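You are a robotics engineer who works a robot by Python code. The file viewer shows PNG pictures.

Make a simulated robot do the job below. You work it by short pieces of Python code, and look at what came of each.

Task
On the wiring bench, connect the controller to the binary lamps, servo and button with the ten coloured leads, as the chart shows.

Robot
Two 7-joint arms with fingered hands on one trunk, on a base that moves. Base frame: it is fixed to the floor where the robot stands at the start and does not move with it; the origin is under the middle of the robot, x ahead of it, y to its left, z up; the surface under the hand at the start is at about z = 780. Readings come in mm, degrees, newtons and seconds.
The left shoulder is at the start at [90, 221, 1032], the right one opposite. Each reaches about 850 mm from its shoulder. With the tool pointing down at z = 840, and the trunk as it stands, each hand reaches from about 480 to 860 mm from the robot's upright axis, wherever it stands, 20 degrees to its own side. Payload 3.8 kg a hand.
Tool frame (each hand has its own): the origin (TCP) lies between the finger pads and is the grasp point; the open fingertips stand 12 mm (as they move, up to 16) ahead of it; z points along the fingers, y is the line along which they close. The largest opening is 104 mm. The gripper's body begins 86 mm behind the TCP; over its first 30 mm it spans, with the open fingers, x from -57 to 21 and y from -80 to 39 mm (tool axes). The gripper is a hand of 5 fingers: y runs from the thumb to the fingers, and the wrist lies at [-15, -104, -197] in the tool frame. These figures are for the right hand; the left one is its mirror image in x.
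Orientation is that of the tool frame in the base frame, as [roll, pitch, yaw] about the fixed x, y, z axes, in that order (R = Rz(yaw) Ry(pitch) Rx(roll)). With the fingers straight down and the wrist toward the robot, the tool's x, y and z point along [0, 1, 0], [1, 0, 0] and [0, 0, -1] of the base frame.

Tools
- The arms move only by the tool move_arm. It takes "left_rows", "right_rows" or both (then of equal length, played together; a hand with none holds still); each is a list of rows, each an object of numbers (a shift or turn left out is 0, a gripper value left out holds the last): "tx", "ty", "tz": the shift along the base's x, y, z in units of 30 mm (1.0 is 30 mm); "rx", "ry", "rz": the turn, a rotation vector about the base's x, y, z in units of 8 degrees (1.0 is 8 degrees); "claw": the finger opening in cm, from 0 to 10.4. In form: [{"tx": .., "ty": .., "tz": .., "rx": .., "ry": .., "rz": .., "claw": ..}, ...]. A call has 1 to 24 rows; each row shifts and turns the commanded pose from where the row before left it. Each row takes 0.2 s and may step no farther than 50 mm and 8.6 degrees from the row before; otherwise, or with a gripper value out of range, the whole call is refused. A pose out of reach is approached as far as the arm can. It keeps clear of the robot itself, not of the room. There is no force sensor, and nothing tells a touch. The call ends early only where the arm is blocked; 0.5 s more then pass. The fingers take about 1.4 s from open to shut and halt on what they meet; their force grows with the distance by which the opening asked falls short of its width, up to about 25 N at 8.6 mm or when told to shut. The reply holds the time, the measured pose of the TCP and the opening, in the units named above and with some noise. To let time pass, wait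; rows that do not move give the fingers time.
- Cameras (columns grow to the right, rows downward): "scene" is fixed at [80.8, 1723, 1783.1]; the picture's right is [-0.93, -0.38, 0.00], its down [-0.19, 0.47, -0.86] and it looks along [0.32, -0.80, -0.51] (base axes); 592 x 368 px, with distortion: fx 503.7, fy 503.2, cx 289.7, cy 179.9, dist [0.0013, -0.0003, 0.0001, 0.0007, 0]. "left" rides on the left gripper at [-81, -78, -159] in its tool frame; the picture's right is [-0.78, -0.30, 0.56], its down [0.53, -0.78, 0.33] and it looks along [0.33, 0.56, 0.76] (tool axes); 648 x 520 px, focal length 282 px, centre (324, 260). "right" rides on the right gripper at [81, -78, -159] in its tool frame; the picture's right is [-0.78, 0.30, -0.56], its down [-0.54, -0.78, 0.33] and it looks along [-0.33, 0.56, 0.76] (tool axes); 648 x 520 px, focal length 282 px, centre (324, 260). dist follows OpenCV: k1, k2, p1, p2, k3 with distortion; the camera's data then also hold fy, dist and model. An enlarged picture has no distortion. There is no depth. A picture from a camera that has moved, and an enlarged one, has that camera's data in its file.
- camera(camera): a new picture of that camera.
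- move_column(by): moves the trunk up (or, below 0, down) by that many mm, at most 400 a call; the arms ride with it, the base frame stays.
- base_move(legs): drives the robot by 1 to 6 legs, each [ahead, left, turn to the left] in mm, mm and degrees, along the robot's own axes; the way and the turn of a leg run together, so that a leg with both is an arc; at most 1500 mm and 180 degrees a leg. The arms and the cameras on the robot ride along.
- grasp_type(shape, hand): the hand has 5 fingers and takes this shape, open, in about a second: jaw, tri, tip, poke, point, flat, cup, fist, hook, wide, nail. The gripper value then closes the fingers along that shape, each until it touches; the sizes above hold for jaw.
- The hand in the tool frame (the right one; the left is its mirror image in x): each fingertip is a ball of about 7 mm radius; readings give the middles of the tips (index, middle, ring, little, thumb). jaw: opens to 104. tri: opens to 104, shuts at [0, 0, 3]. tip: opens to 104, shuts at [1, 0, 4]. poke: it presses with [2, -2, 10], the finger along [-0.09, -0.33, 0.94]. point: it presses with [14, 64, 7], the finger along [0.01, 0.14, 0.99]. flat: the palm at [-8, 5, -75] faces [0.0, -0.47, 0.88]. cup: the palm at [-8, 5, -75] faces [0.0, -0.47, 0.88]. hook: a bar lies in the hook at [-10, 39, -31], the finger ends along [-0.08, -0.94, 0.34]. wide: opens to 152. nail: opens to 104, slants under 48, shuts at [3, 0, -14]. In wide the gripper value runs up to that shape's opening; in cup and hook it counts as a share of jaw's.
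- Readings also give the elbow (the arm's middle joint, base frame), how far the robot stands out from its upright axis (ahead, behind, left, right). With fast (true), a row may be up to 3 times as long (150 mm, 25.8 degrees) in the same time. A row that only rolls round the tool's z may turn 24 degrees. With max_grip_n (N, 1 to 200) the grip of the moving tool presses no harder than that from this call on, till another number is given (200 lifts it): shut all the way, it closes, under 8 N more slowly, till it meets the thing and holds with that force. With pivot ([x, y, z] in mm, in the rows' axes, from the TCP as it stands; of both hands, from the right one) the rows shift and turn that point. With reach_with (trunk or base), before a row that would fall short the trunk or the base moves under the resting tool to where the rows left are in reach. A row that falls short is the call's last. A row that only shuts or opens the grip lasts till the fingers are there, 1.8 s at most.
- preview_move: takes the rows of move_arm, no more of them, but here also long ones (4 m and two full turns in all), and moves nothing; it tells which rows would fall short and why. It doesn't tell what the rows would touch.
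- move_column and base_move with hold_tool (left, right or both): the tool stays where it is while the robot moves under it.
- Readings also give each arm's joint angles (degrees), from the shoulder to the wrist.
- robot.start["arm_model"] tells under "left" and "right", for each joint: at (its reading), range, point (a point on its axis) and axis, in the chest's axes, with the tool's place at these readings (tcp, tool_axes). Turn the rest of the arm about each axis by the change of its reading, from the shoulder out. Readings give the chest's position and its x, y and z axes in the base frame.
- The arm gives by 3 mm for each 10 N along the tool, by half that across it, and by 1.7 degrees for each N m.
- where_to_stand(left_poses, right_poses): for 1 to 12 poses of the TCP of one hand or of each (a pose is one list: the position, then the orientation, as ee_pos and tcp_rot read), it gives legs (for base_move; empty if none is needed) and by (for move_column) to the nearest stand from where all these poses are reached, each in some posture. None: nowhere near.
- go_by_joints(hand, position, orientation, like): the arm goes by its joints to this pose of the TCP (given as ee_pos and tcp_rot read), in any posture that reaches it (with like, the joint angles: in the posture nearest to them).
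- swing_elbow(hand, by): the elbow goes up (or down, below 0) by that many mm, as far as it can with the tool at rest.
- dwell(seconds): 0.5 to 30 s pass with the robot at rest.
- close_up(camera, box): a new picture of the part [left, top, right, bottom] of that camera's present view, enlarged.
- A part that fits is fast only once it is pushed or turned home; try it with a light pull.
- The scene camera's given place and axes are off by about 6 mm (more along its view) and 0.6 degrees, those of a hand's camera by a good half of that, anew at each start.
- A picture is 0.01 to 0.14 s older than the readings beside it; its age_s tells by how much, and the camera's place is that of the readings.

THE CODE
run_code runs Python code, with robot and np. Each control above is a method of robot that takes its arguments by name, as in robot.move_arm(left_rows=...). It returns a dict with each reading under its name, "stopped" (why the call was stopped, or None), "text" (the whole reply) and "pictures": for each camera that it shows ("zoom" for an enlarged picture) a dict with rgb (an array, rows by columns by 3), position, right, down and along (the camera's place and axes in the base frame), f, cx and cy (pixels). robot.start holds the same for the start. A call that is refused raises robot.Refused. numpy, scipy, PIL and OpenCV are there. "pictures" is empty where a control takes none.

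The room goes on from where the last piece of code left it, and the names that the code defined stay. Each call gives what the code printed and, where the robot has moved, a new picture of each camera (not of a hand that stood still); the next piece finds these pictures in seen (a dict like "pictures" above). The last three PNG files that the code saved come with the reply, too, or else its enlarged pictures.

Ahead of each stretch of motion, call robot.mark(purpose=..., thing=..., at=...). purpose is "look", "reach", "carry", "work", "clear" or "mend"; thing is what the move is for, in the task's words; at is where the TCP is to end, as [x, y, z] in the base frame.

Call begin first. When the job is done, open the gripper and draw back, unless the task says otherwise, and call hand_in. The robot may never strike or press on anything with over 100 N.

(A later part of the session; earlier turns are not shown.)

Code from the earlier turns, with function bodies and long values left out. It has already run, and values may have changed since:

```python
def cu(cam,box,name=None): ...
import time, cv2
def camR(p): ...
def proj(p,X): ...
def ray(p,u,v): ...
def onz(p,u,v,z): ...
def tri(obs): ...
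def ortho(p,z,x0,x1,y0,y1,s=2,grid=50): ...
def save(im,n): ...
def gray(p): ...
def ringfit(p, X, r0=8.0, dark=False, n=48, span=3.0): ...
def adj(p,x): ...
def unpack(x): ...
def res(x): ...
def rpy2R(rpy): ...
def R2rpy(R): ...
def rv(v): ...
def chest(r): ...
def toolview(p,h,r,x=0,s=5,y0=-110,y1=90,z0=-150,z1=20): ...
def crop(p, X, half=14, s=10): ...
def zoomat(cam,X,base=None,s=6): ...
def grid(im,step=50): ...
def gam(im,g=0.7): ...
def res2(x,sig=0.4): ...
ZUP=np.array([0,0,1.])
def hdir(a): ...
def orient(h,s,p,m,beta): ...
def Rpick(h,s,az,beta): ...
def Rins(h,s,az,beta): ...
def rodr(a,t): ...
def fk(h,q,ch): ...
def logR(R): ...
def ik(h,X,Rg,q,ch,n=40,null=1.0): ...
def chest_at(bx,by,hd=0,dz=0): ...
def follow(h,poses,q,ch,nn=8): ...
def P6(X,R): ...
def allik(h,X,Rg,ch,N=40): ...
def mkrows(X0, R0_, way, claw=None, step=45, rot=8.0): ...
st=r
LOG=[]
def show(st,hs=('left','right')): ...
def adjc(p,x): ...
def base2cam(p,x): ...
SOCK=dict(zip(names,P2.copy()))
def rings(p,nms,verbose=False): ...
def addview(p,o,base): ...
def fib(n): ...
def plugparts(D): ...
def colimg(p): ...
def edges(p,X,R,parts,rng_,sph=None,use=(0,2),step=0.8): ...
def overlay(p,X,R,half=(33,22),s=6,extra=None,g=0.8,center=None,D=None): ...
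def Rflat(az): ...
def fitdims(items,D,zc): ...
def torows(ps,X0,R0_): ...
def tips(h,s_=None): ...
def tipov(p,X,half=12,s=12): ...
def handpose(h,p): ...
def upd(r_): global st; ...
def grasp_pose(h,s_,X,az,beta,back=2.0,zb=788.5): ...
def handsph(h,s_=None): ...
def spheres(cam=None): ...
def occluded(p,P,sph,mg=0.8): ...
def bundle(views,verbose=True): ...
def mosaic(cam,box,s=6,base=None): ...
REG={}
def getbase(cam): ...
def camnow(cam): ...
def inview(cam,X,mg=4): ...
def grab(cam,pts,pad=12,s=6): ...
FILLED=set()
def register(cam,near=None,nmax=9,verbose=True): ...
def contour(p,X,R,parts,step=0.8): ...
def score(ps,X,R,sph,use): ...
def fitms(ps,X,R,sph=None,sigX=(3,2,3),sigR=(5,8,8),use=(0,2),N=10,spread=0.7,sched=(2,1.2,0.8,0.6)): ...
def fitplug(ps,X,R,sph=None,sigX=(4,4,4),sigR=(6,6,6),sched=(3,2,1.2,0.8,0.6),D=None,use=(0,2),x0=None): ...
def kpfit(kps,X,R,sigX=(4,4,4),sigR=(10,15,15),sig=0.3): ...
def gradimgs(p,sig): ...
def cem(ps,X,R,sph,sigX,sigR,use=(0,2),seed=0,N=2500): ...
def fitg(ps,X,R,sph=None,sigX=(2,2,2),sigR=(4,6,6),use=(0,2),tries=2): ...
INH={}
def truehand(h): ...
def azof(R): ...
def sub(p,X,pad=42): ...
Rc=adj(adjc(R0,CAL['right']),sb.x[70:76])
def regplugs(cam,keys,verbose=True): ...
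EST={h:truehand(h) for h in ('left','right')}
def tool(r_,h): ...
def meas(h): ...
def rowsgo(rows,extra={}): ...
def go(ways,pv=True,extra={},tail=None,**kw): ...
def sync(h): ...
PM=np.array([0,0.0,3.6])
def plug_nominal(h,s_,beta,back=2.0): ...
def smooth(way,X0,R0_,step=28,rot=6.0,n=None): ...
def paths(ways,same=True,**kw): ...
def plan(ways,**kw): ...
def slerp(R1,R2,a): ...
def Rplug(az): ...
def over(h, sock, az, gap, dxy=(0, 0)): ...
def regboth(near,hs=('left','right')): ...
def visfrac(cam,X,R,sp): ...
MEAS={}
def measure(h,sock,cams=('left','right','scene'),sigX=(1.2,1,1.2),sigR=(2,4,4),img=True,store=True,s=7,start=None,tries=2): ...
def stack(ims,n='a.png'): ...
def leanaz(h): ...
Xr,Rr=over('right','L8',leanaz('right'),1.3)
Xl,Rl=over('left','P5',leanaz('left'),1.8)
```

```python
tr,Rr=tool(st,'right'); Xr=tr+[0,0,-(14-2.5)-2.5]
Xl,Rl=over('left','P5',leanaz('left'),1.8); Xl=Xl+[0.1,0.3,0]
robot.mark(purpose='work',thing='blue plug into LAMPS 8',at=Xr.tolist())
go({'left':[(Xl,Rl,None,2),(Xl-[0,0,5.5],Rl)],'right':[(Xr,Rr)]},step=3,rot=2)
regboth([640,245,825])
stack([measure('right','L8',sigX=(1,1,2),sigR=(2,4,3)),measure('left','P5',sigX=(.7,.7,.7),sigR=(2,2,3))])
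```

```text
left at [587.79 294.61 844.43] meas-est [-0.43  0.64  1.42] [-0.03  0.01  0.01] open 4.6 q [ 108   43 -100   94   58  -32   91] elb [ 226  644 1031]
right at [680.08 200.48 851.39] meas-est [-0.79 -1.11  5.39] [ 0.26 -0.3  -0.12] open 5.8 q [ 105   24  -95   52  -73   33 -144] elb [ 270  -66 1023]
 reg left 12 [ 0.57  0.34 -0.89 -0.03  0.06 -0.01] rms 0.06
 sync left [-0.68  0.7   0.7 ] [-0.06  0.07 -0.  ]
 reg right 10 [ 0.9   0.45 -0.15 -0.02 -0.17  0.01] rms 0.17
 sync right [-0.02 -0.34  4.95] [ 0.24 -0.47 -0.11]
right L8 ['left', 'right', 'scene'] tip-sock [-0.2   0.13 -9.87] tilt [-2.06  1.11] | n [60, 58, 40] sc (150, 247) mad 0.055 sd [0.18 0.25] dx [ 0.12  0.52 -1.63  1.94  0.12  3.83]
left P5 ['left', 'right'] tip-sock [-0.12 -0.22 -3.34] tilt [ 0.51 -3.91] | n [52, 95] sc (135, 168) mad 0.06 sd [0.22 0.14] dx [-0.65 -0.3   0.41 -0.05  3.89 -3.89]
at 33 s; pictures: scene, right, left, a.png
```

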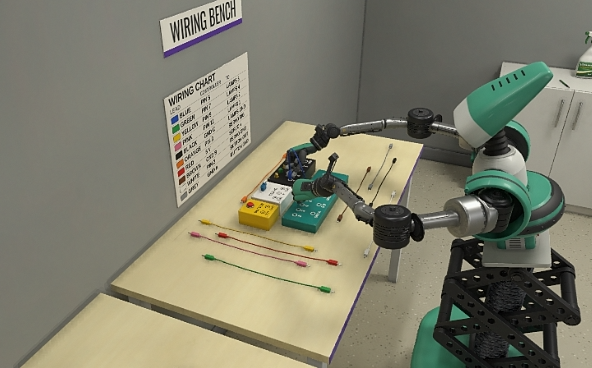

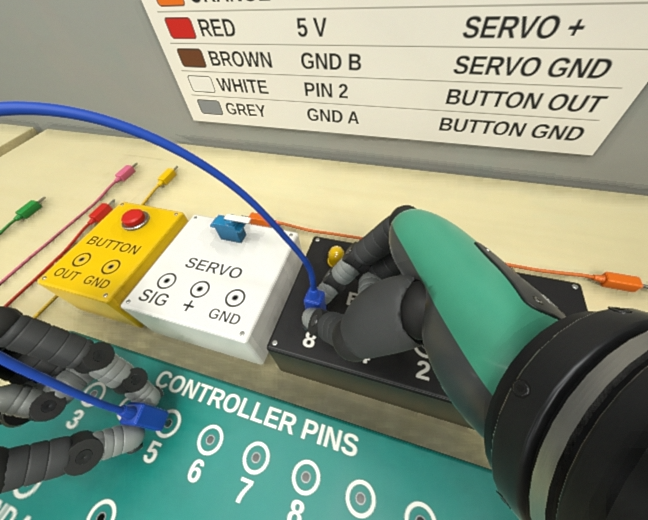

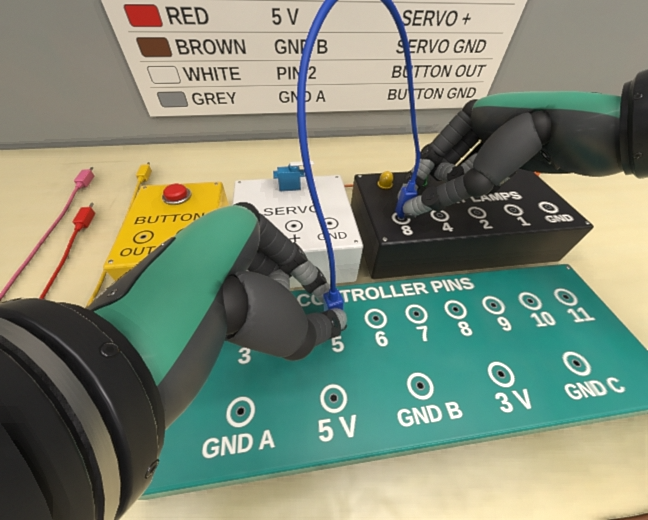

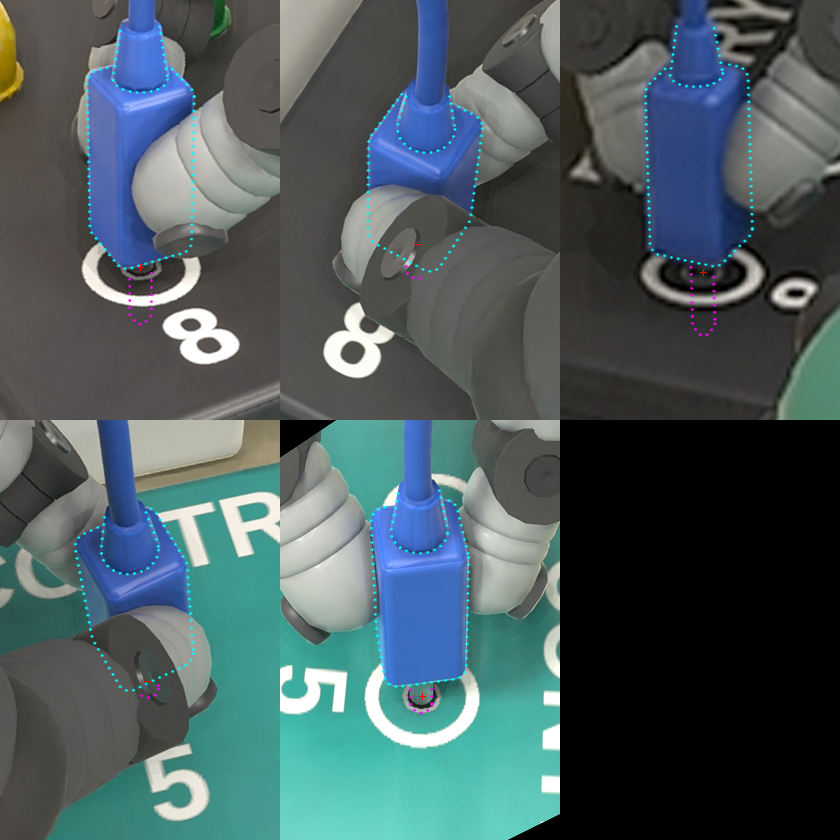

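```python
for L in LOG[-4:]: print(L['clock'],L['right_ee_pos'],L['right_tcp_rot'],L['right_fingertips'][0],L['right_fingertips'][4],L['chest position'],L['trunk travel left (down, up)'])
print(st['text'][:400])
X=SOCK['L8']+[0,-25,20]
ims=[gam(crop(grab(c,[X],pad=60),X,(65,40),7)['rgb'],0.6) for c in ('left','scene')]
stack(ims)
```

```text
27.2 [680.3, 198.1, 874.7] [176.7, -42.2, 90.4] [2.0, 11.7, 3.6] [1.1, -10.6, 2.2] [-46.8, 244.4, 1042.5] [-125.0, 331.0]
29.5 [678.3, 200.3, 867.4] [179.3, -40.2, 88.6] [2.0, 11.7, 3.6] [1.1, -10.6, 2.2] [-46.7, 244.3, 1042.4] [-125.0, 331.0]
30.9 [679.2, 199.9, 864.1] [179.5, -40.1, 88.8] [2.0, 11.7, 3.6] [1.1, -10.6, 2.2] [-46.3, 244.8, 1041.2] [-125.0, 331.0]
32.5 [679.9, 199.0, 857.3] [179.1, -40.2, 88.9] [0.8, 10.5, 3.7] [1.8, -8.6, 2.6] [-47.8, 244.8, 1042.0] [-125.0, 331.0]
clock: 32.5
left_ee_pos: [588.0, 295.4, 845.5]
left_tcp_rot: [174.4, 38.6, 94.8]
left_opening: 4.6
left_shape: tip
left_fingertips: [[-1.4, 10.3, 5.0], [9.5, -2.3, -58.1], [26.2, -4.4, -66.0], [38.1, -5.9, -70.2], [-2.6, -11.8, 2.6]]
left_joint angles: [108.0, 43.2, -100.0, 93.5, 57.5, -32.4, 91.0]
left_elbow: [226.2, 643.8, 1030.8]
right_ee_pos: [679.9, 199.0, 857.3]
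right_tcp_rot: [179.1, -40.2,
at 33 s; pictures: a.png
```

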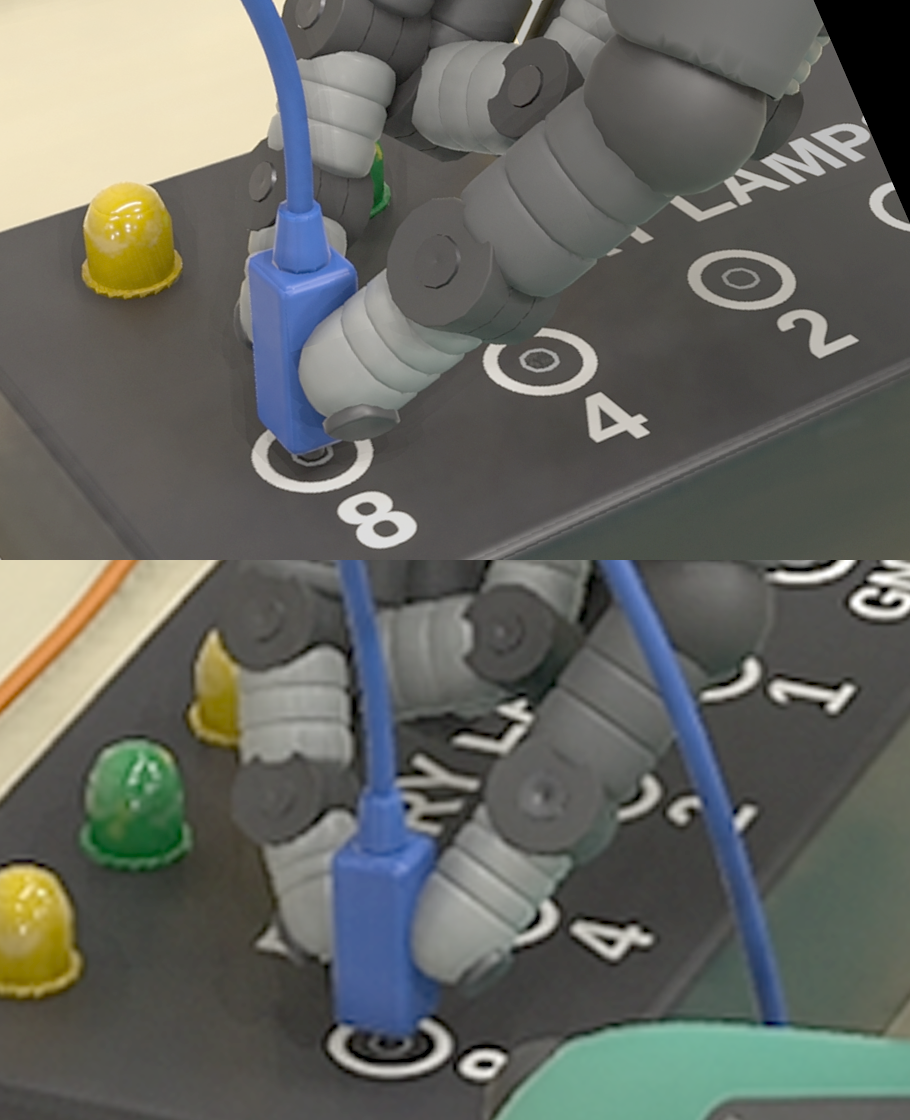

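```python
Xl,Rl=over('left','P5',leanaz('left'),-3.5)
robot.mark(purpose='work',thing='blue plug into PIN 5',at=(Xl-[0,0,6]).tolist())
go({'left':[(Xl,Rl,None,2),(Xl-[0,0,6],Rl)]},step=3,rot=2)
regboth([640,245,825])
stack([measure('right','L8',sigX=(1,1,1),sigR=(2,2,3)),measure('left','P5',sigX=(.7,.7,1),sigR=(2,3,3))])
```

```text
left at [587.52 293.3  839.39] meas-est [-1.31 -0.2   1.33] [ 0.04 -0.21 -0.14] open 4.2 q [ 109   41 -101   93   57  -36   90] elb [ 232  635 1035]
 reg left 11 [ 0.17  0.29  0.94 -0.15  0.06  0.09] rms 0.04
 sync left [-0.89 -0.61  2.02] [-0.11 -0.14 -0.05]
 reg right 9 [ 1.06  0.45 -0.02 -0.02 -0.1   0.01] rms 0.06
 sync right [-0.2  -0.02  0.06] [-0.01  0.05  0.  ]
right L8 ['left', 'right', 'scene'] tip-sock [ -0.34   0.08 -10.03] tilt [-1.76  1.39] | n [78, 54, 39] sc (150, 247) mad 0.061 sd [0.16 0.23] dx [-0.18 -0.06  0.2  -0.34  0.31 -0.82]
left P5 ['left', 'right'] tip-sock [ 0.17 -0.22 -7.29] tilt [ 3.28 -0.48] | n [50, 89] sc (125, 162) mad 0.061 sd [0.19 0.15] dx [-0.74  0.41 -0.13  3.1   0.66 12.13]
at 34 s; pictures: scene, left, a.png
```

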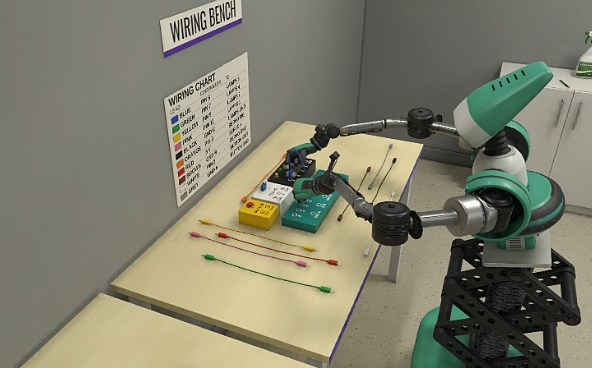

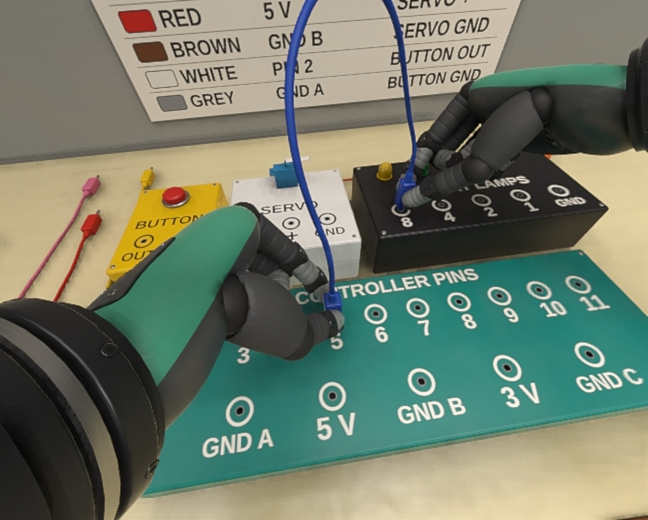

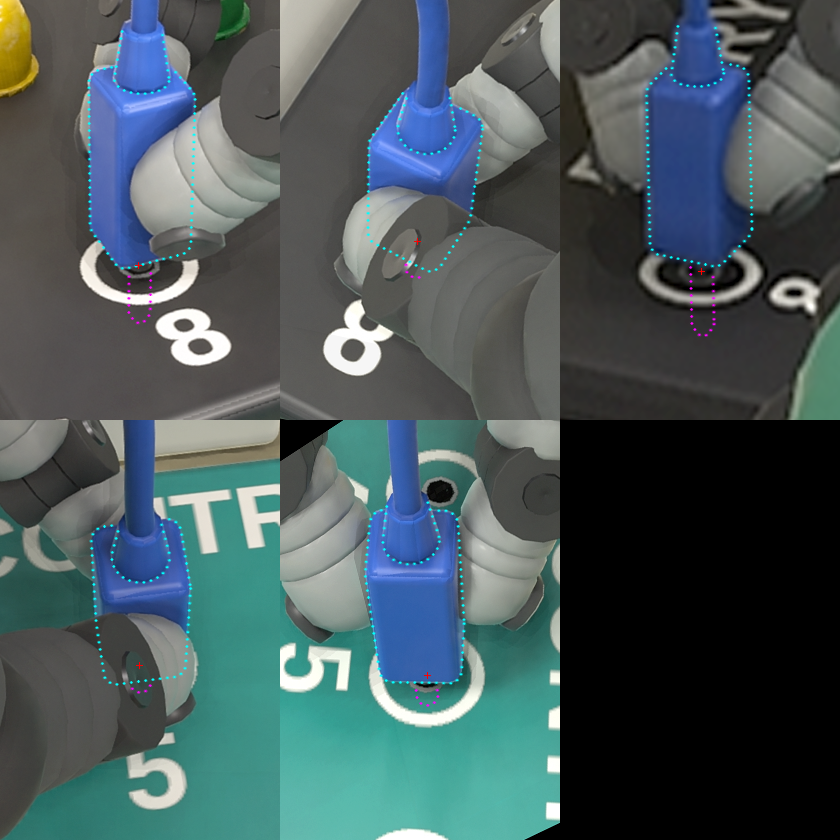

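```python
def push(d,lat=1.0,n=3,pre=True):
    rows={}
    for h,dz in d.items():
        tl=MEAS[h]['R'][:2,2]*26*lat
        rows[h+'_rows']=[{'tx':float(tl[0]/30),'ty':float(tl[1]/30),'tz':float(-dz/n/30)}]+[{'tz':float(-dz/n/30)}]*(n-1)
    return rowsgo(rows)
robot.mark(purpose='work',thing='blue plugs pressed home',at=(tool(st,'left')[0]-[0,0,6]).tolist())
push({'left':6,'right':2.5})
regboth([640,245,825])
stack([measure('right','L8',sigX=(1,1,2),sigR=(2,3,5)),measure('left','P5',sigX=(1,1,2),sigR=(3,3,6))])
print(st['left_fingertips'][0],st['left_fingertips'][4],st['right_fingertips'][0],st['right_fingertips'][4])
```

```text
left at [588.12 292.47 835.41] meas-est [ 0.39 -0.4   3.04] [-0.1  -0.2  -0.11] open 3.5 q [ 108   41 -100   92   57  -35   90] elb [ 232  636 1033]
right at [679.07 200.76 853.89] meas-est [ 0.68  0.35 -0.3 ] [-0.08  0.06  0.05] open 5.7 q [ 105   24  -96   52  -73   33 -144] elb [ 271  -67 1022]
 reg left 12 [-0.27  1.28 -0.15 -0.05  0.04  0.1 ] rms 0.06
 sync left [ 0.14 -0.16  3.11] [-0.15 -0.16 -0.01]
 reg right 9 [-1.35 -0.26  0.33  0.04 -0.03 -0.05] rms 0.05
 sync right [-0.09  0.35  0.08] [-0.04  0.02  0.  ]
right L8 ['left', 'right', 'scene'] tip-sock [ -0.21   0.14 -13.03] tilt [0.25 0.69] | n [66, 56, 51] sc (154, 242) mad 0.066 sd [0.19 0.25] dx [-0.58  0.09  0.55 -2.05 -0.59 -2.09]
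left P5 ['left', 'right'] tip-sock [-0.26 -0.05 -9.67] tilt [-1.44  1.23] | n [52, 78] sc (119, 159) mad 0.066 sd [0.19 0.15] dx [ 0.28 -0.27 -0.52 -4.83 -2.02 -5.28]
[-1.9, 9.5, 4.8] [-1.5, -11.2, 3.3] [0.8, 10.5, 3.7] [0.9, -9.1, 2.9]
at 35 s; pictures: scene, a.png
```

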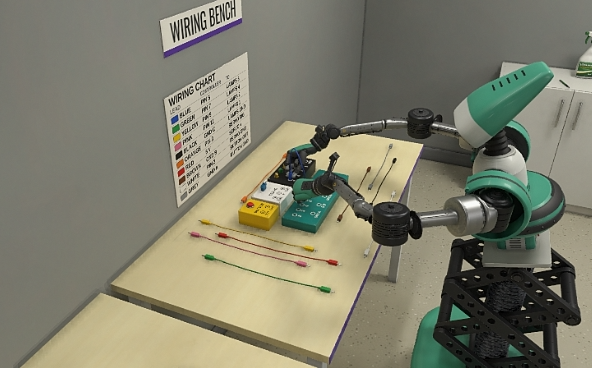

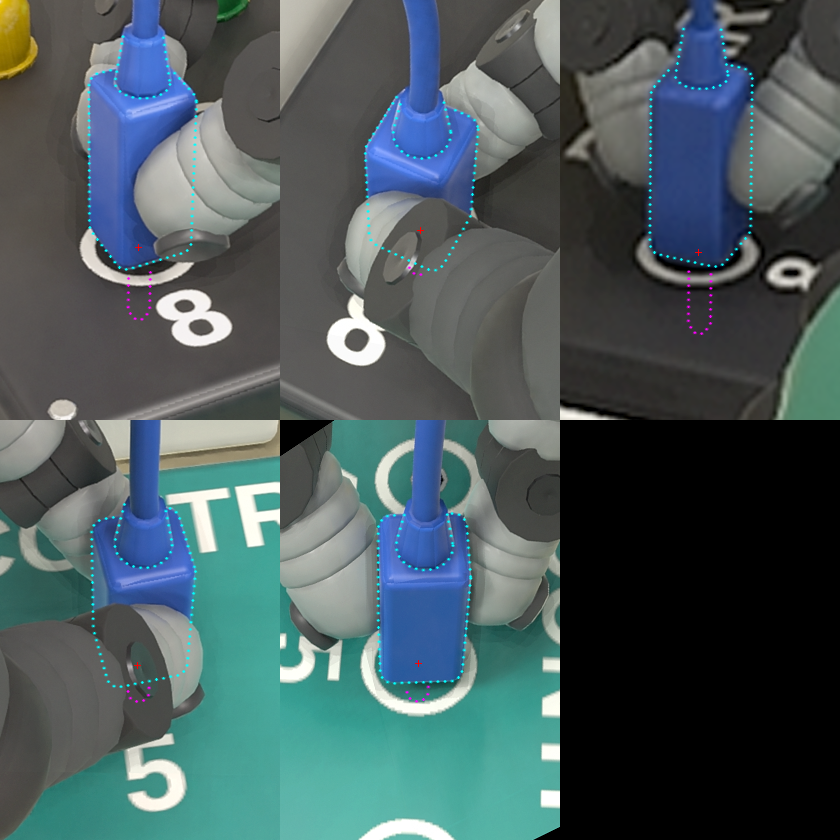

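```python
push({'left':6.5,'right':3.0},lat=0.6)
regboth([640,245,825])
stack([measure('right','L8',sigX=(1,1,2),sigR=(2,3,5)),measure('left','P5',sigX=(1,1,2),sigR=(3,3,6))])
```

```text
left at [587.87 292.65 832.02] meas-est [ 0.21 -0.21  0.75] [ 0.07 -0.11  0.02] open 3.5 q [ 108   41 -100   92   56  -35   90] elb [ 229  636 1030]
right at [679.05 201.3  850.97] meas-est [-0.32 -0.36  0.98] [ 0.04 -0.02  0.07] open 5.7 q [ 105   23  -95   52  -73   33 -145] elb [ 269  -65 1021]
 reg left 12 [ 0.02  1.82  1.12 -0.12 -0.02 -0.01] rms 0.07
 sync left [0.15 0.38 1.69] [-0.05 -0.12  0.01]
 reg right 10 [-0.02 -0.63  0.3   0.   -0.18 -0.06] rms 0.18
 sync right [-0.03 -0.24  1.69] [ 0.04 -0.2   0.01]
right L8 ['left', 'right', 'scene'] tip-sock [ -0.24   0.29 -14.11] tilt [-0.02  0.94] | n [71, 51, 40] sc (143, 242) mad 0.061 sd [0.21 0.26] dx [ 0.08  0.05 -0.21  0.47  0.21 -0.22]
left P5 ['left', 'right'] tip-sock [ -0.2   -0.07 -14.19] tilt [-0.99  0.11] | n [58, 78] sc (113, 161) mad 0.068 sd [0.2  0.18] dx [ 0.18 -0.04 -0.3   0.24  1.09 -1.25]
at 36 s; pictures: scene, left, a.png
```

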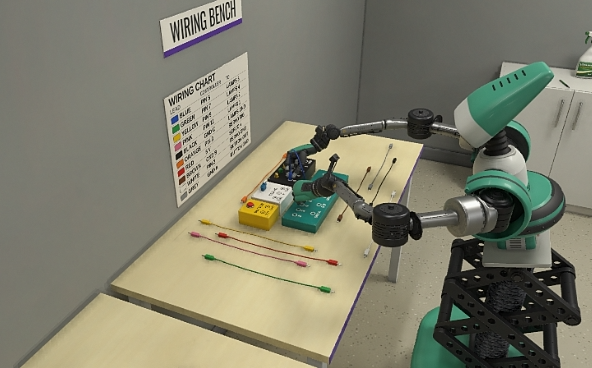

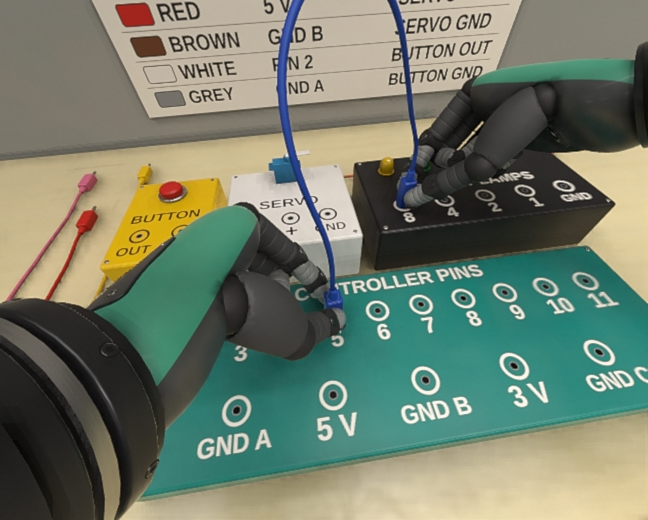

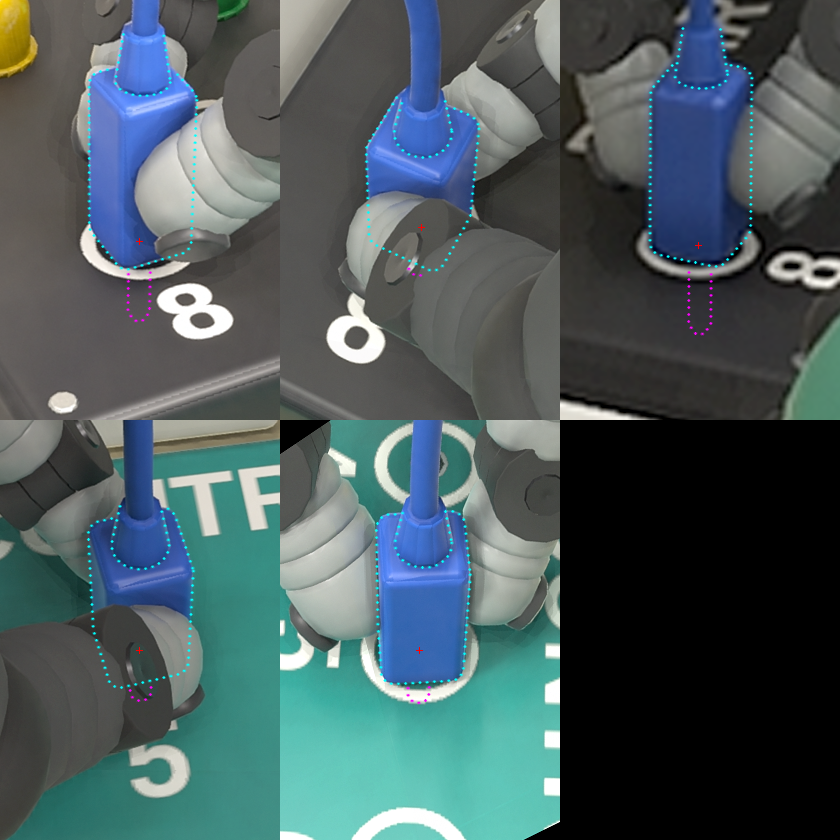

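```python
EST['right']=(EST['right'][0]-[-0.09,-0.47,8.03],EST['right'][1]); EST['left']=(EST['left'][0]-[-0.92,1.49,8.04],EST['left'][1])
TRUE={}
def regboth(near,hs=('left','right'),free=False):
    for h in hs:
        register(h,near=near,nmax=12,verbose=False); e=getbase(h)
        if e['done']:
            TRUE[h]=truehand(h); print(' reg',h,len(e.get('obs',[])),'true-cmd',TRUE[h][0]-EST[h][0],np.degrees(logR(TRUE[h][1]@EST[h][1].T)))
        else: TRUE[h]=truehand(h)
def measure(h,sock,cams=('left','right','scene'),sigX=(1.2,1,1.2),sigR=(3,4,6),store=True,s=6,start=None,tries=2):
    t,R=truehand(h); xp,Rp=INH[h]; X0,R0_=(t+R@xp,R@Rp) if start is None else start; sp=spheres()
    cs=[c for c in cams if visfrac(c,X0,R0_,sp)>0.2]
    ps_=[sub(grab(c,[X0+R0_[:,2]*4],pad=30),X0+R0_[:,2]*4,40) for c in cs]
    X,Rq,inf=fitg(ps_,X0,R0_,sp,sigX=sigX,sigR=sigR,tries=tries)
    tip=X+Rq[:,2]*27.9; d=tip-SOCK[sock]; tilt=np.degrees(np.arcsin(Rq[:2,2]))
    print(h,sock,cs,'TIP',d,'tilt',tilt,'| sc',inf['score'],inf['n'],'sd',inf['tipsd'],'dx',inf['dx'].round(1))
    if store: INH[h]=(R.T@(X-t),R.T@Rq)
    MEAS[h]=dict(X=X,R=Rq,d=d,ps=ps_,cs=cs,inf=inf)
    return np.hstack([overlay(p,X,Rq,(19,29),s,extra=[SOCK[sock]],center=X+Rq[:,2]*6) for p in ps_])
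_hs=handsph
def handsph(h,s_=None):
    old=EST[h]
    e=REG.get(h)
    if e and e['clock']==(st['clock'],len(LOG)) and e['done']: EST[h]=truehand(h)
    else: EST[h]=meas(h)
    try: return _hs(h)
    finally: EST[h]=old
def rowsgo(rows,extra={}):
    upd(robot.move_arm(**rows,**extra))
    for h in ('left','right'):
        X,R=EST[h]
        for w in rows.get(h+'_rows',[]):
            X=X+30*np.array([w.get(k,0) for k in('tx','ty','tz')]); R=rv(8*np.array([w.get(k,0) for k in('rx','ry','rz')]))@R
        Xm,Rm=meas(h); d=Xm-X; a=np.degrees(logR(Rm@R.T))
        if h+'_rows' in rows or np.linalg.norm(d)>3:
            print(h,'cmd',X.round(1),'meas-cmd',d.round(1),a.round(1),'open',st[h+'_opening'],'q',np.round(st[h+'_joint angles']).astype(int),'elb',np.round(st[h+'_elbow']).astype(int))
        if st['stopped'] or np.linalg.norm(d)>14: X,R=Xm,Rm; print('  estimate reset',h)
        EST[h]=(X,R)
    return st
robot.mark(purpose='work',thing='light pull on the blue plugs',at=(EST['right'][0]+[0,0,10]).tolist())
rowsgo({h+'_rows':[{'tz':5/30}]*2 for h in('left','right')})
regboth([640,245,825])
save(np.hstack([measure('right','L8'),measure('left','P5')]),'a.png')
```

```text
left cmd [588.9 291.5 835.7] meas-cmd [-0.1  1.5 -0.8] [ 0.4  0.5 -0. ] open 3.2 q [ 109   41 -102   92   57  -35   90] elb [ 231  636 1038]
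right cmd [679.1 201.5 854.6] meas-cmd [ 0.7  0.1 -0.9] [-0.3  0.7  0.2] open 4.7 q [ 105   23  -95   52  -73   34 -144] elb [ 267  -65 1024]
 reg left 12 true-cmd [-0.29  1.03 -0.8 ] [0.3  0.57 0.02]
 reg right 8 true-cmd [ 0.9  -0.04 -0.25] [-0.36  0.73  0.15]
right L8 ['left', 'right', 'scene'] TIP [ -0.13   0.2  -14.1 ] tilt [-0.38  0.86] | sc (153, 248) [77, 56, 47] sd [0.18 0.21] dx [-0.5 -0.6  1.7 -0.4  0.3 -5.7]
left P5 ['left', 'right'] TIP [ -0.32  -0.03 -14.03] tilt [-1.81  0.46] | sc (114, 157) [54, 81] sd [0.22 0.17] dx [-0.3  0.3  1.  -0.2 -0.1  0.5]
at 37 s; pictures: scene, a.png
```

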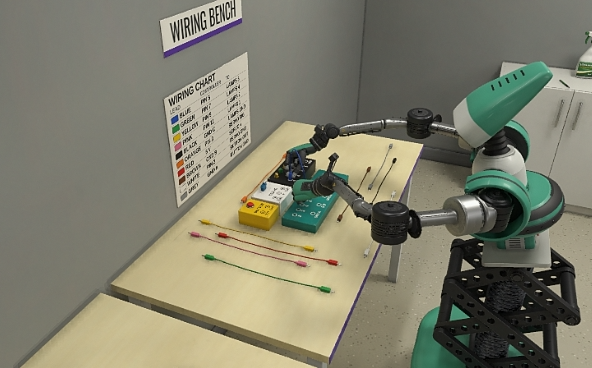

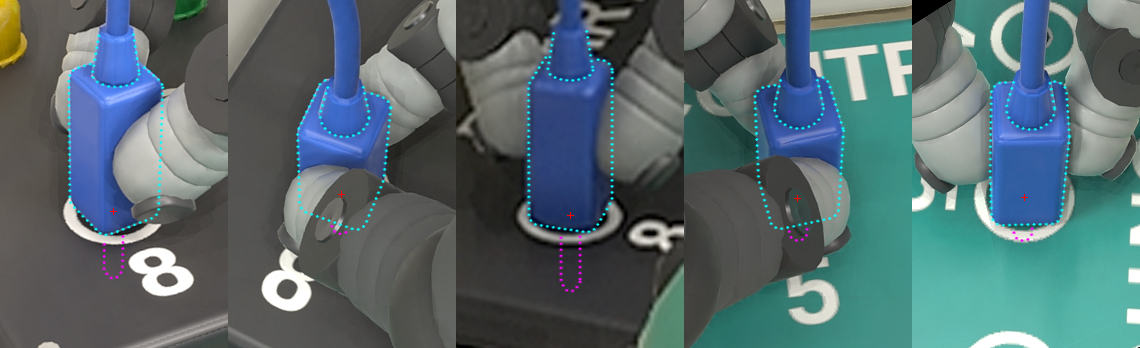

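```python
def drawsph(q,S_,col=(0,255,0)):
    im=gam(q['rgb'],0.7).copy()
    for s_ in S_:
        d=(s_[:3]-q['position'])@q['along']
        if d>20: u,v=proj(q,s_[:3]); cv2.circle(im,(int(u),int(v)),int(s_[3]*q['f']/d),col,1,cv2.LINE_AA)
    return im
tl,Rl=truehand('left'); tr,Rr=truehand('right')
Xc=tl+[-40,70,85]; qs=crop(grab('scene',[Xc],pad=150),Xc,(150,125),3.6)
im=gam(qs['rgb'],0.7)
for P in [[-87,-87,-171],[15,-104,-197],[42,18,-41],[39,-2,-44],[27,27,-33],[48,20,-80],[15,-57,-135]]:
    u,v=proj(qs,Rl@np.array(P,float)+tl); cv2.drawMarker(im,(int(u),int(v)),(255,0,0),cv2.MARKER_CROSS,9,1)
save(im,'a.png')
Xc=tl+[15,45,5]; qr=crop(grab('right',[Xc],pad=50),Xc,(60,60),6); im=gam(qr['rgb'],0.6)
for P in [[42,18,-41],[39,-2,-44],[27,27,-33],[10,30,-29],[9,3,-33],[-2,38,-28]]:
    u,v=proj(qr,Rl@np.array(P,float)+tl); cv2.drawMarker(im,(int(u),int(v)),(255,0,0),cv2.MARKER_CROSS,9,1)
save(im,'b.png')
save(np.vstack([ortho(Rc,z,640,790,0,490,2.2,20) for z in (836,)]+[ortho(Rc,816,480,640,0,490,2.2,20)]),'c.png')
```

```text
at 37 s; pictures: a.png, b.png, c.png
```

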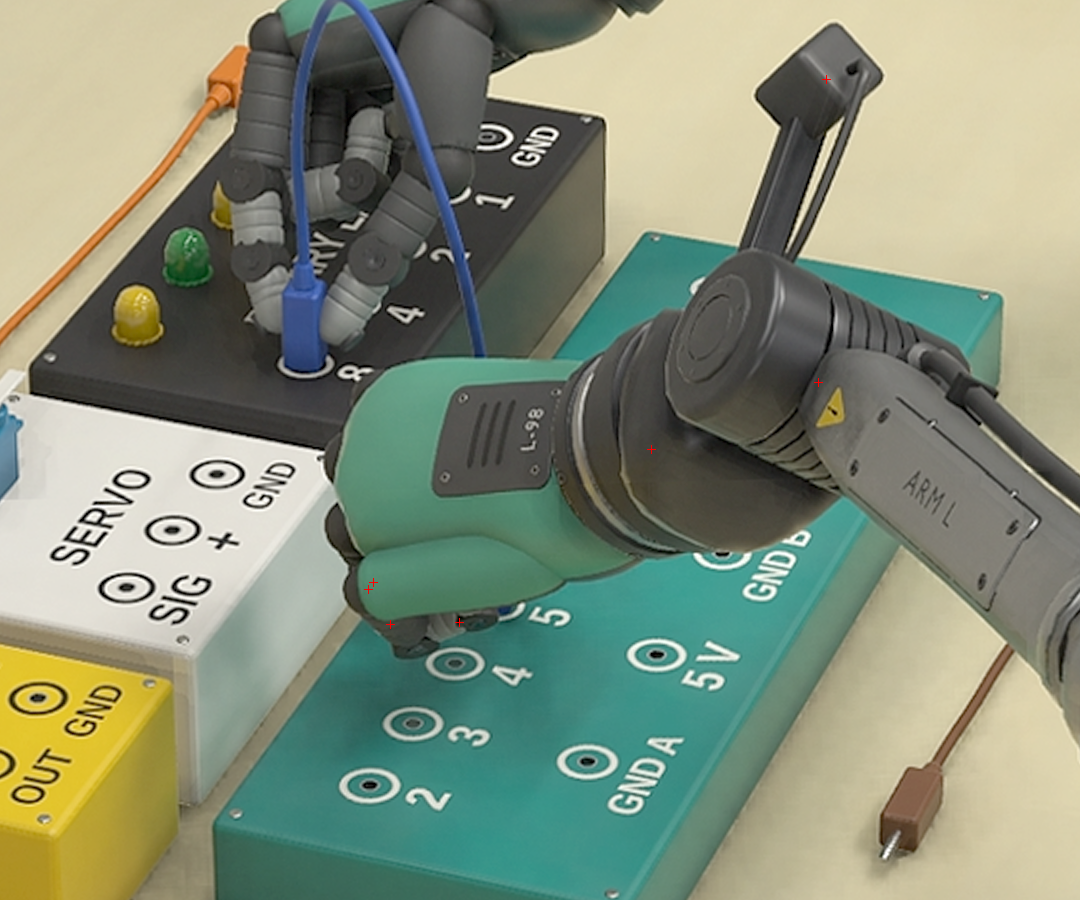

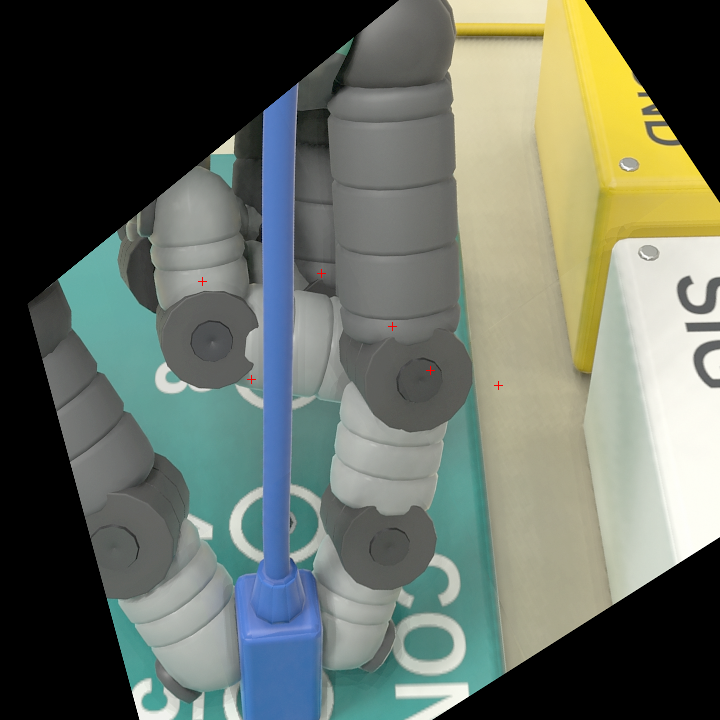

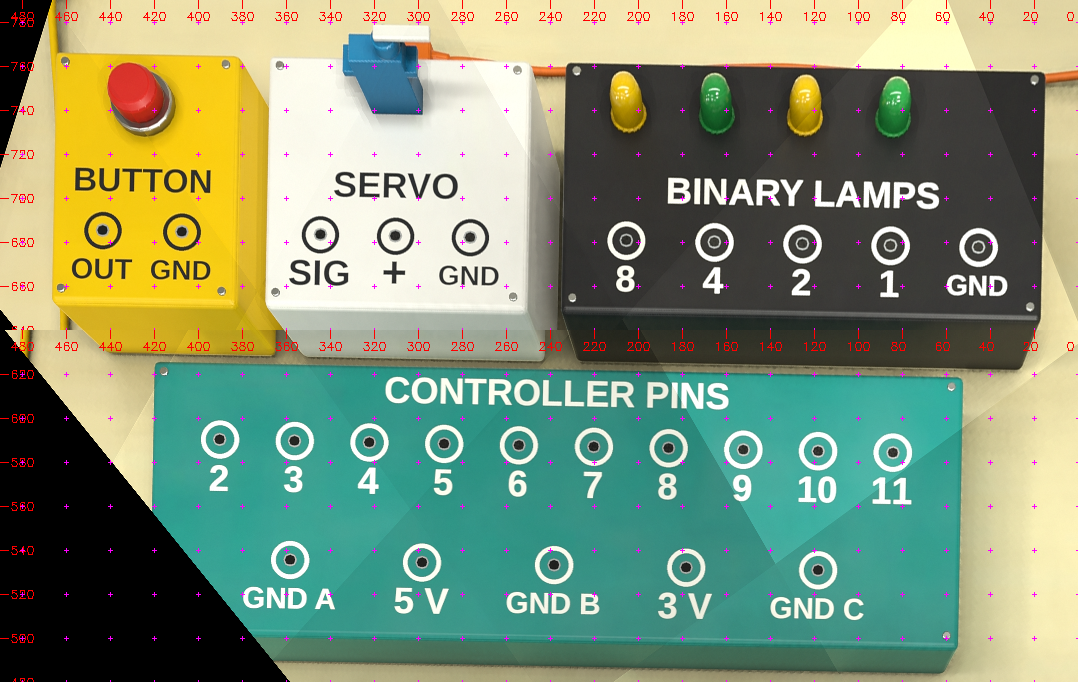

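```python
SEED={'left':[[125,41,-128,125,54,-109,84],[108,43,-100,92,57,-35,90],[140,60,-120,100,90,-90,40],[140,20,-130,100,10,-90,110]],
      'right':[[132,10,-128,122,-111,101,-88],[105,24,-95,52,-73,33,-144],[140,60,-120,100,-90,90,-140],[120,30,-100,90,-140,70,-60]]}
def best_ik(h,X,Rg,ch,n=35):
    b=None
    for s_ in SEED[h]:
        q,err,mg,pts=ik(h,np.array(X,float),Rg,s_,ch,n=n)
        if err<1.5 and pts[3][2]>900 and q[1]<100 and (b is None or mg>b[1]): b=(q,mg,pts)
        if b is not None and b[1]>20: break
    return b
t0=time.time()
ys=[600,500,400,300,200,100,0]
for dz in (0,150):
  for az in (130,155,180):
    print('dz',dz,'az',az,' y:',ys)
    for x in (600,500,400,300):
        o=[]
        for y in ys:
            b=best_ik('left',[x,y,790],Rpick('left',-1,az,44),chest_at(0,0,0,dz)); o.append('  .' if b is None else '%3d'%b[1])
        print('   x',x,' '.join(o))
print(time.time()-t0)
```

```text
dz 0 az 130  y: [600, 500, 400, 300, 200, 100, 0]
   x 600  29  17  10   7   5   1   .
   x 500  22  10   3   4   6   4   .
   x 400  22   6   .   2   8   7   0
   x 300   .   .   .   0  10  11   4
dz 0 az 155  y: [600, 500, 400, 300, 200, 100, 0]
   x 600   .  11   4   0   .   .   .
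   x 500  11   3   0   1   0   .   .
   x 400   5   .   .   1   4   2   .
   x 300   .   .   .   0  10  10   3
dz 0 az 180  y: [600, 500, 400, 300, 200, 100, 0]
   x 600   .   .   .   .   .   .   .
   x 500   6   .   .   .   .   .   .
   x 400   .   .   .   .   1   0   .
   x 300   .   .   .   .   7  10   7
dz 150 az 130  y: [600, 500, 400, 300, 200, 100, 0]
   x 600  34  30  20  15  12   .   .
   x 500  34  21  12   8   7   4   .
   x 400  32  17   5   4   7   6   .
   x 300  29  17   0   0   9   8   1
dz 150 az 155  y: [600, 500, 400, 300, 200, 100, 0]
   x 600   .   .   .   .   .   .   .
   x 500  25  14   8   6   3   .   .
   x 400  20   9   4   5   6   4   .
   x 300  21   7   0   4  10  10   3
dz 150 az 180  y: [600, 500, 400, 300, 200, 100, 0]
   x 600   .   .   .   .   .   .   .
   x 500   .  11   4   1   .   .   .
   x 400  14   7   4   5   5   3   .
   x 300  13   5   2   5  10  12   8
13.829221248626709
at 37 s; pictures: none, as the robot has not moved
```

```python
from scipy.optimize import minimize
from scipy.spatial import cKDTree
def hand_local(h,op=5.):
    m=np.array([1 if h=='right' else -1,1,1.]); d=max(0,(op-5))/2
    chains=[([[0.5,11+d,4],[0.5,20+d*0.85,-7],[2,26+d*0.5,-28],[3,31,-76]],[7,8.5,9,9.5]),
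            ([[0,-10-d,3],[0,-21-d*0.8,-11],[0,-32-d*0.35,-46],[0,-29,-70],[0,-27,-88]],[7.3,9,12,17,14]),
            ([[-9,-3,-54],[-9,-1,-35],[-10,24,-28],[-11,33,-80]],[7,8,9,9]),
            ([[-25,-5,-61],[-26,-2,-41],[-27,21,-33],[-29,28,-80]],[7,8,9,9]),
            ([[-37,-6,-67],[-39,-4,-46],[-42,14,-41],[-48,20,-80]],[7,8,9,9]),
            ([[5,22,-84],[5,-45,-118]],[17,19]),([[-17,22,-86],[-17,-45,-120]],[17,22]),([[-42,14,-88],[-38,-35,-115]],[15,19]),
            ([[-15,-57,-135],[-15,-85,-172],[-15,-104,-197]],[36,42,50]),([[20,-85,-172],[70,-86,-170]],[10,10]),([[86,-86,-169],[86,-86,-170]],[20,20])]
    out=[];lab=[]
    for k,(P,rs) in enumerate(chains):
        P=np.array(P,float)*m
        for i in range(len(P)-1):
            n=max(2,int(np.linalg.norm(P[i+1]-P[i])/(0.5*rs[i]))+1)
            for a_ in np.linspace(0,1,n): out.append(np.r_[P[i]*(1-a_)+P[i+1]*a_,rs[i]*(1-a_)+rs[i+1]*a_]); lab.append(['index','thumb','middle','ring','little','palm','palm','palm','wrist','stalk','camera'][k])
    return np.array(out),lab
HL={}
def hand_at(h,X,R,op=5):
    k=(h,int(round(op)))
    if k not in HL: HL[k]=hand_local(h,k[1])
    S_,lab=HL[k]; return np.c_[S_[:,:3]@R.T+X,S_[:,3]],lab
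def _hs(h): return hand_at(h,*EST[h],max(5,st[h+'_opening']))[0]
ARC={}
def arch(A,B,L=332.,n=28):
    A=np.array(A,float);B=np.array(B,float); d=np.linalg.norm((B-A)[:2]); dz=B[2]-A[2]; key=(int(round(d/4)),int(round(dz/4)))
    if key not in ARC:
        ds=L/n; th0=np.linspace(np.pi/2,-np.pi/2,n)
        def E(th): t=np.r_[np.pi/2,th,-np.pi/2]; w=np.r_[2,np.ones(n-1),2]; return (w*np.diff(t)**2).sum()
        so=minimize(E,th0,constraints={'type':'eq','fun':lambda th:np.array([np.cos(th).sum()*ds-key[0]*4,np.sin(th).sum()*ds-key[1]*4])/50},method='SLSQP')
        ARC[key]=np.vstack([[0,0],np.cumsum(np.c_[np.cos(so.x),np.sin(so.x)]*ds,0)])
    P=ARC[key]; P=np.c_[np.interp(np.linspace(0,n,85),np.arange(n+1),P[:,0]),np.interp(np.linspace(0,n,85),np.arange(n+1),P[:,1])]
    u=np.r_[(B-A)[:2]/max(d,1e-6),0]; return A+P[:,:1]*u+P[:,1:]*ZUP
CHART={'blue':('P5','L8'),'green':('P7','L4'),'yellow':('P9','L2'),'pink':('P11','L1'),'black':('GC','LG'),'orange':('P3','SIG'),'red':('5V','S+'),'brown':('GB','SG'),'white':('P2','OUT'),'grey':('GA','BG')}
DONE=['blue']; FILLED|={'P5','L8'}; TRACE={}
BOXES={'ctl':([498,53,0],[625,421,816]),'btn':([652,383,0],[766,467,836]),'srv':([650,251,0],[764,369,836]),'lmp':([647,15,0],[761,234,836]),'servo':([738,296,0],[754,324,876]),'table':([290,-365,700],[1100,800,780.8])}
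def obstacles(done):
    S_=[];lab=[]
    for c in done:
        a,b=CHART[c]
        for s_ in (a,b):
            for z,r_ in [(6,7.5),(14,7.5),(22,7.5),(31,3.7)]: S_.append(np.r_[SOCK[s_]+[0,0,z],r_]); lab.append('plug '+s_)
        for P in TRACE.get(c,arch(SOCK[a]+[0,0,36],SOCK[b]+[0,0,36])): S_.append(np.r_[P,1.7]); lab.append('cord '+c)
    for y in (205,165,125,85): S_.append([737,y,846,7.5]); lab.append('led')
    S_.append([741,425,841,14]); lab.append('BUTTON')
    return np.array(S_),lab
def clearance(S_,lab,obs,skip_table_tips=True,top=3):
    O,ol=obs; D=np.linalg.norm(S_[:,None,:3]-O[None,:,:3],axis=2)-S_[:,None,3]-O[None,:,3]; res={}
    for j in np.argsort(D.min(0))[:400]:
        if ol[j] not in res: res[ol[j]]=(D[:,j].min(),lab[D[:,j].argmin()])
    for k,(lo,hi) in BOXES.items():
        q=np.maximum(np.array(lo)-S_[:,:3],S_[:,:3]-np.array(hi)); d=np.linalg.norm(np.maximum(q,0),axis=1)+np.minimum(q.max(1),0)-S_[:,3]
        if skip_table_tips: d=np.where([l in('index','thumb') and k=='table' for l in lab],99,d)
        res[k]=(d.min(),lab[d.argmin()])
    return sorted([(round(float(v[0])),k,v[1]) for k,v in res.items()])[:top]
def arm_sph(pts):
    o=[];lab=[]
    for a,b,r_,l in [(pts[1],pts[3],45,'upper'),(pts[3],pts[5],36,'fore')]:
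        for t_ in np.linspace(0,1,10): o.append(np.r_[a*(1-t_)+b*t_,r_]); lab.append(l)
    o+=[np.r_[pts[3],60],np.r_[pts[5],58]]; lab+=['elbow','j6']
    return np.array(o),lab
def mutual(A,B): return float((np.linalg.norm(A[:,None,:3]-B[None,:,:3],axis=2)-A[:,None,3]-B[None,:,3]).min())
def ins_pose(h,sock,az,beta=42,gap=-14,back=2.):
    R=Rins(h,-1,az,beta); return SOCK[sock]+[0,0,27.9+gap+back-1]+hdir(az)*1.8-R@PM,R
order=['blue','brown','red','orange','green','yellow','pink','black','grey','white']
for i,c in enumerate(order[1:],1):
    obs=obstacles(order[:i]); a,b=CHART[c]; lamps=b[0]=='L'
    for h,s_,azs in ([('left',a,(130,150,165,180)),('right',b,(-120,-105,-90,-75))] if lamps else [('right',a,(-140,-160,180,160,140)),('left',b,(60,75,90,105))]):
        print(c,h,s_,[(az,clearance(*hand_at(h,*ins_pose(h,s_,az),18),([obs[0][k] for k in range(0)] or obs[0],obs[1]),top=6)[0:2]) for az in azs].__repr__().replace("'",""))
```

```text
brown right GB [(-140, [(8, ctl, index), (46, table, little)]), (-160, [(8, ctl, index), (46, table, little)]), (180, [(8, ctl, index), (46, table, little)]), (160, [(8, ctl, index), (44, plug P5, thumb)]), (140, [(8, ctl, index), (36, plug P5, thumb)])]
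brown left SG [(60, [(-6, servo, ring), (8, srv, index)]), (75, [(8, servo, ring), (8, srv, index)]), (90, [(8, srv, index), (18, servo, index)]), (105, [(8, srv, index), (24, servo, index)])]
red right 5V [(-140, [(4, cord brown, index), (8, ctl, index)]), (-160, [(8, ctl, index), (15, plug GB, index)]), (180, [(8, ctl, index), (19, plug GB, index)]), (160, [(8, ctl, index), (26, plug GB, index)]), (140, [(8, ctl, index), (34, plug GB, index)])]
red left S+ [(60, [(6, servo, middle), (8, srv, index)]), (75, [(8, srv, index), (12, servo, index)]), (90, [(8, srv, index), (13, btn, little)]), (105, [(8, srv, index), (13, btn, little)])]
orange right P3 [(-140, [(-16, cord red, palm), (-5, plug 5V, little)]), (-160, [(-5, cord red, palm), (4, plug 5V, little)]), (180, [(8, ctl, index), (16, cord red, index)]), (160, [(8, ctl, index), (32, plug 5V, index)]), (140, [(8, ctl, index), (38, plug 5V, index)])]
orange left SIG [(60, [(8, srv, index), (11, btn, little)]), (75, [(8, srv, index), (11, btn, little)]), (90, [(8, srv, index), (11, btn, little)]), (105, [(8, srv, index), (11, btn, little)])]
green left P7 [(130, [(-15, cord brown, thumb), (-13, cord red, palm)]), (150, [(-6, cord brown, palm), (-4, plug GB, little)]), (165, [(-12, cord brown, palm), (-9, plug GB, little)]), (180, [(-13, cord brown, palm), (-9, plug GB, ring)])]
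green right L4 [(-120, [(8, lmp, index), (23, plug L8, thumb)]), (-105, [(8, lmp, index), (24, led, index)]), (-90, [(8, lmp, index), (19, led, index)]), (-75, [(8, lmp, index), (12, led, ring)])]
yellow left P9 [(130, [(-11, cord brown, palm), (1, cord green, index)]), (150, [(8, ctl, index), (11, cord brown, palm)]), (165, [(8, ctl, index), (23, plug P7, index)]), (180, [(8, ctl, index), (28, plug P7, index)])]
yellow right L2 [(-120, [(8, lmp, index), (23, plug L4, thumb)]), (-105, [(8, lmp, index), (24, led, index)]), (-90, [(8, lmp, index), (20, led, index)]), (-75, [(8, lmp, index), (13, led, ring)])]
pink left P11 [(130, [(0, cord yellow, index), (7, plug P9, ring)]), (150, [(8, ctl, index), (18, cord yellow, index)]), (165, [(8, ctl, index), (23, plug P9, index)]), (180, [(8, ctl, index), (28, plug P9, index)])]
pink right L1 [(-120, [(8, lmp, index), (23, plug L2, thumb)]), (-105, [(8, lmp, index), (25, led, index)]), (-90, [(8, lmp, index), (20, led, index)]), (-75, [(8, lmp, index), (18, led, index)])]
black left GC [(130, [(8, ctl, index), (26, plug P9, index)]), (150, [(8, ctl, index), (34, plug P9, index)]), (165, [(8, ctl, index), (40, plug P9, index)]), (180, [(8, ctl, index), (44, plug P11, thumb)])]
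black right LG [(-120, [(8, lmp, index), (23, plug L1, thumb)]), (-105, [(8, lmp, index), (27, plug L1, thumb)]), (-90, [(8, lmp, index), (30, plug L1, index)]), (-75, [(8, lmp, index), (26, plug L1, index)])]
grey right GA [(-140, [(4, cord red, index), (8, ctl, index)]), (-160, [(8, ctl, index), (14, plug 5V, index)]), (180, [(8, ctl, index), (19, plug 5V, index)]), (160, [(8, ctl, index), (26, plug 5V, index)]), (140, [(8, ctl, index), (33, plug P3, thumb)])]
grey left BG [(60, [(4, BUTTON, ring), (8, btn, index)]), (75, [(8, btn, index), (14, BUTTON, middle)]), (90, [(8, btn, index), (14, BUTTON, index)]), (105, [(8, btn, index), (16, BUTTON, index)])]
white right P2 [(-140, [(-11, cord grey, palm), (-8, plug GA, little)]), (-160, [(-16, cord grey, palm), (-14, plug GA, little)]), (180, [(-10, cord grey, index), (-4, plug GA, ring)]), (160, [(4, plug P3, index), (7, cord grey, index)]), (140, [(8, ctl, index), (10, plug P3, index)])]
white left OUT [(60, [(8, btn, index), (14, BUTTON, index)]), (75, [(8, btn, index), (17, BUTTON, index)]), (90, [(8, btn, index), (22, BUTTON, index)]), (105, [(8, btn, index), (23, plug BG, thumb)])]
at 37 s; pictures: none, as the robot has not moved
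```

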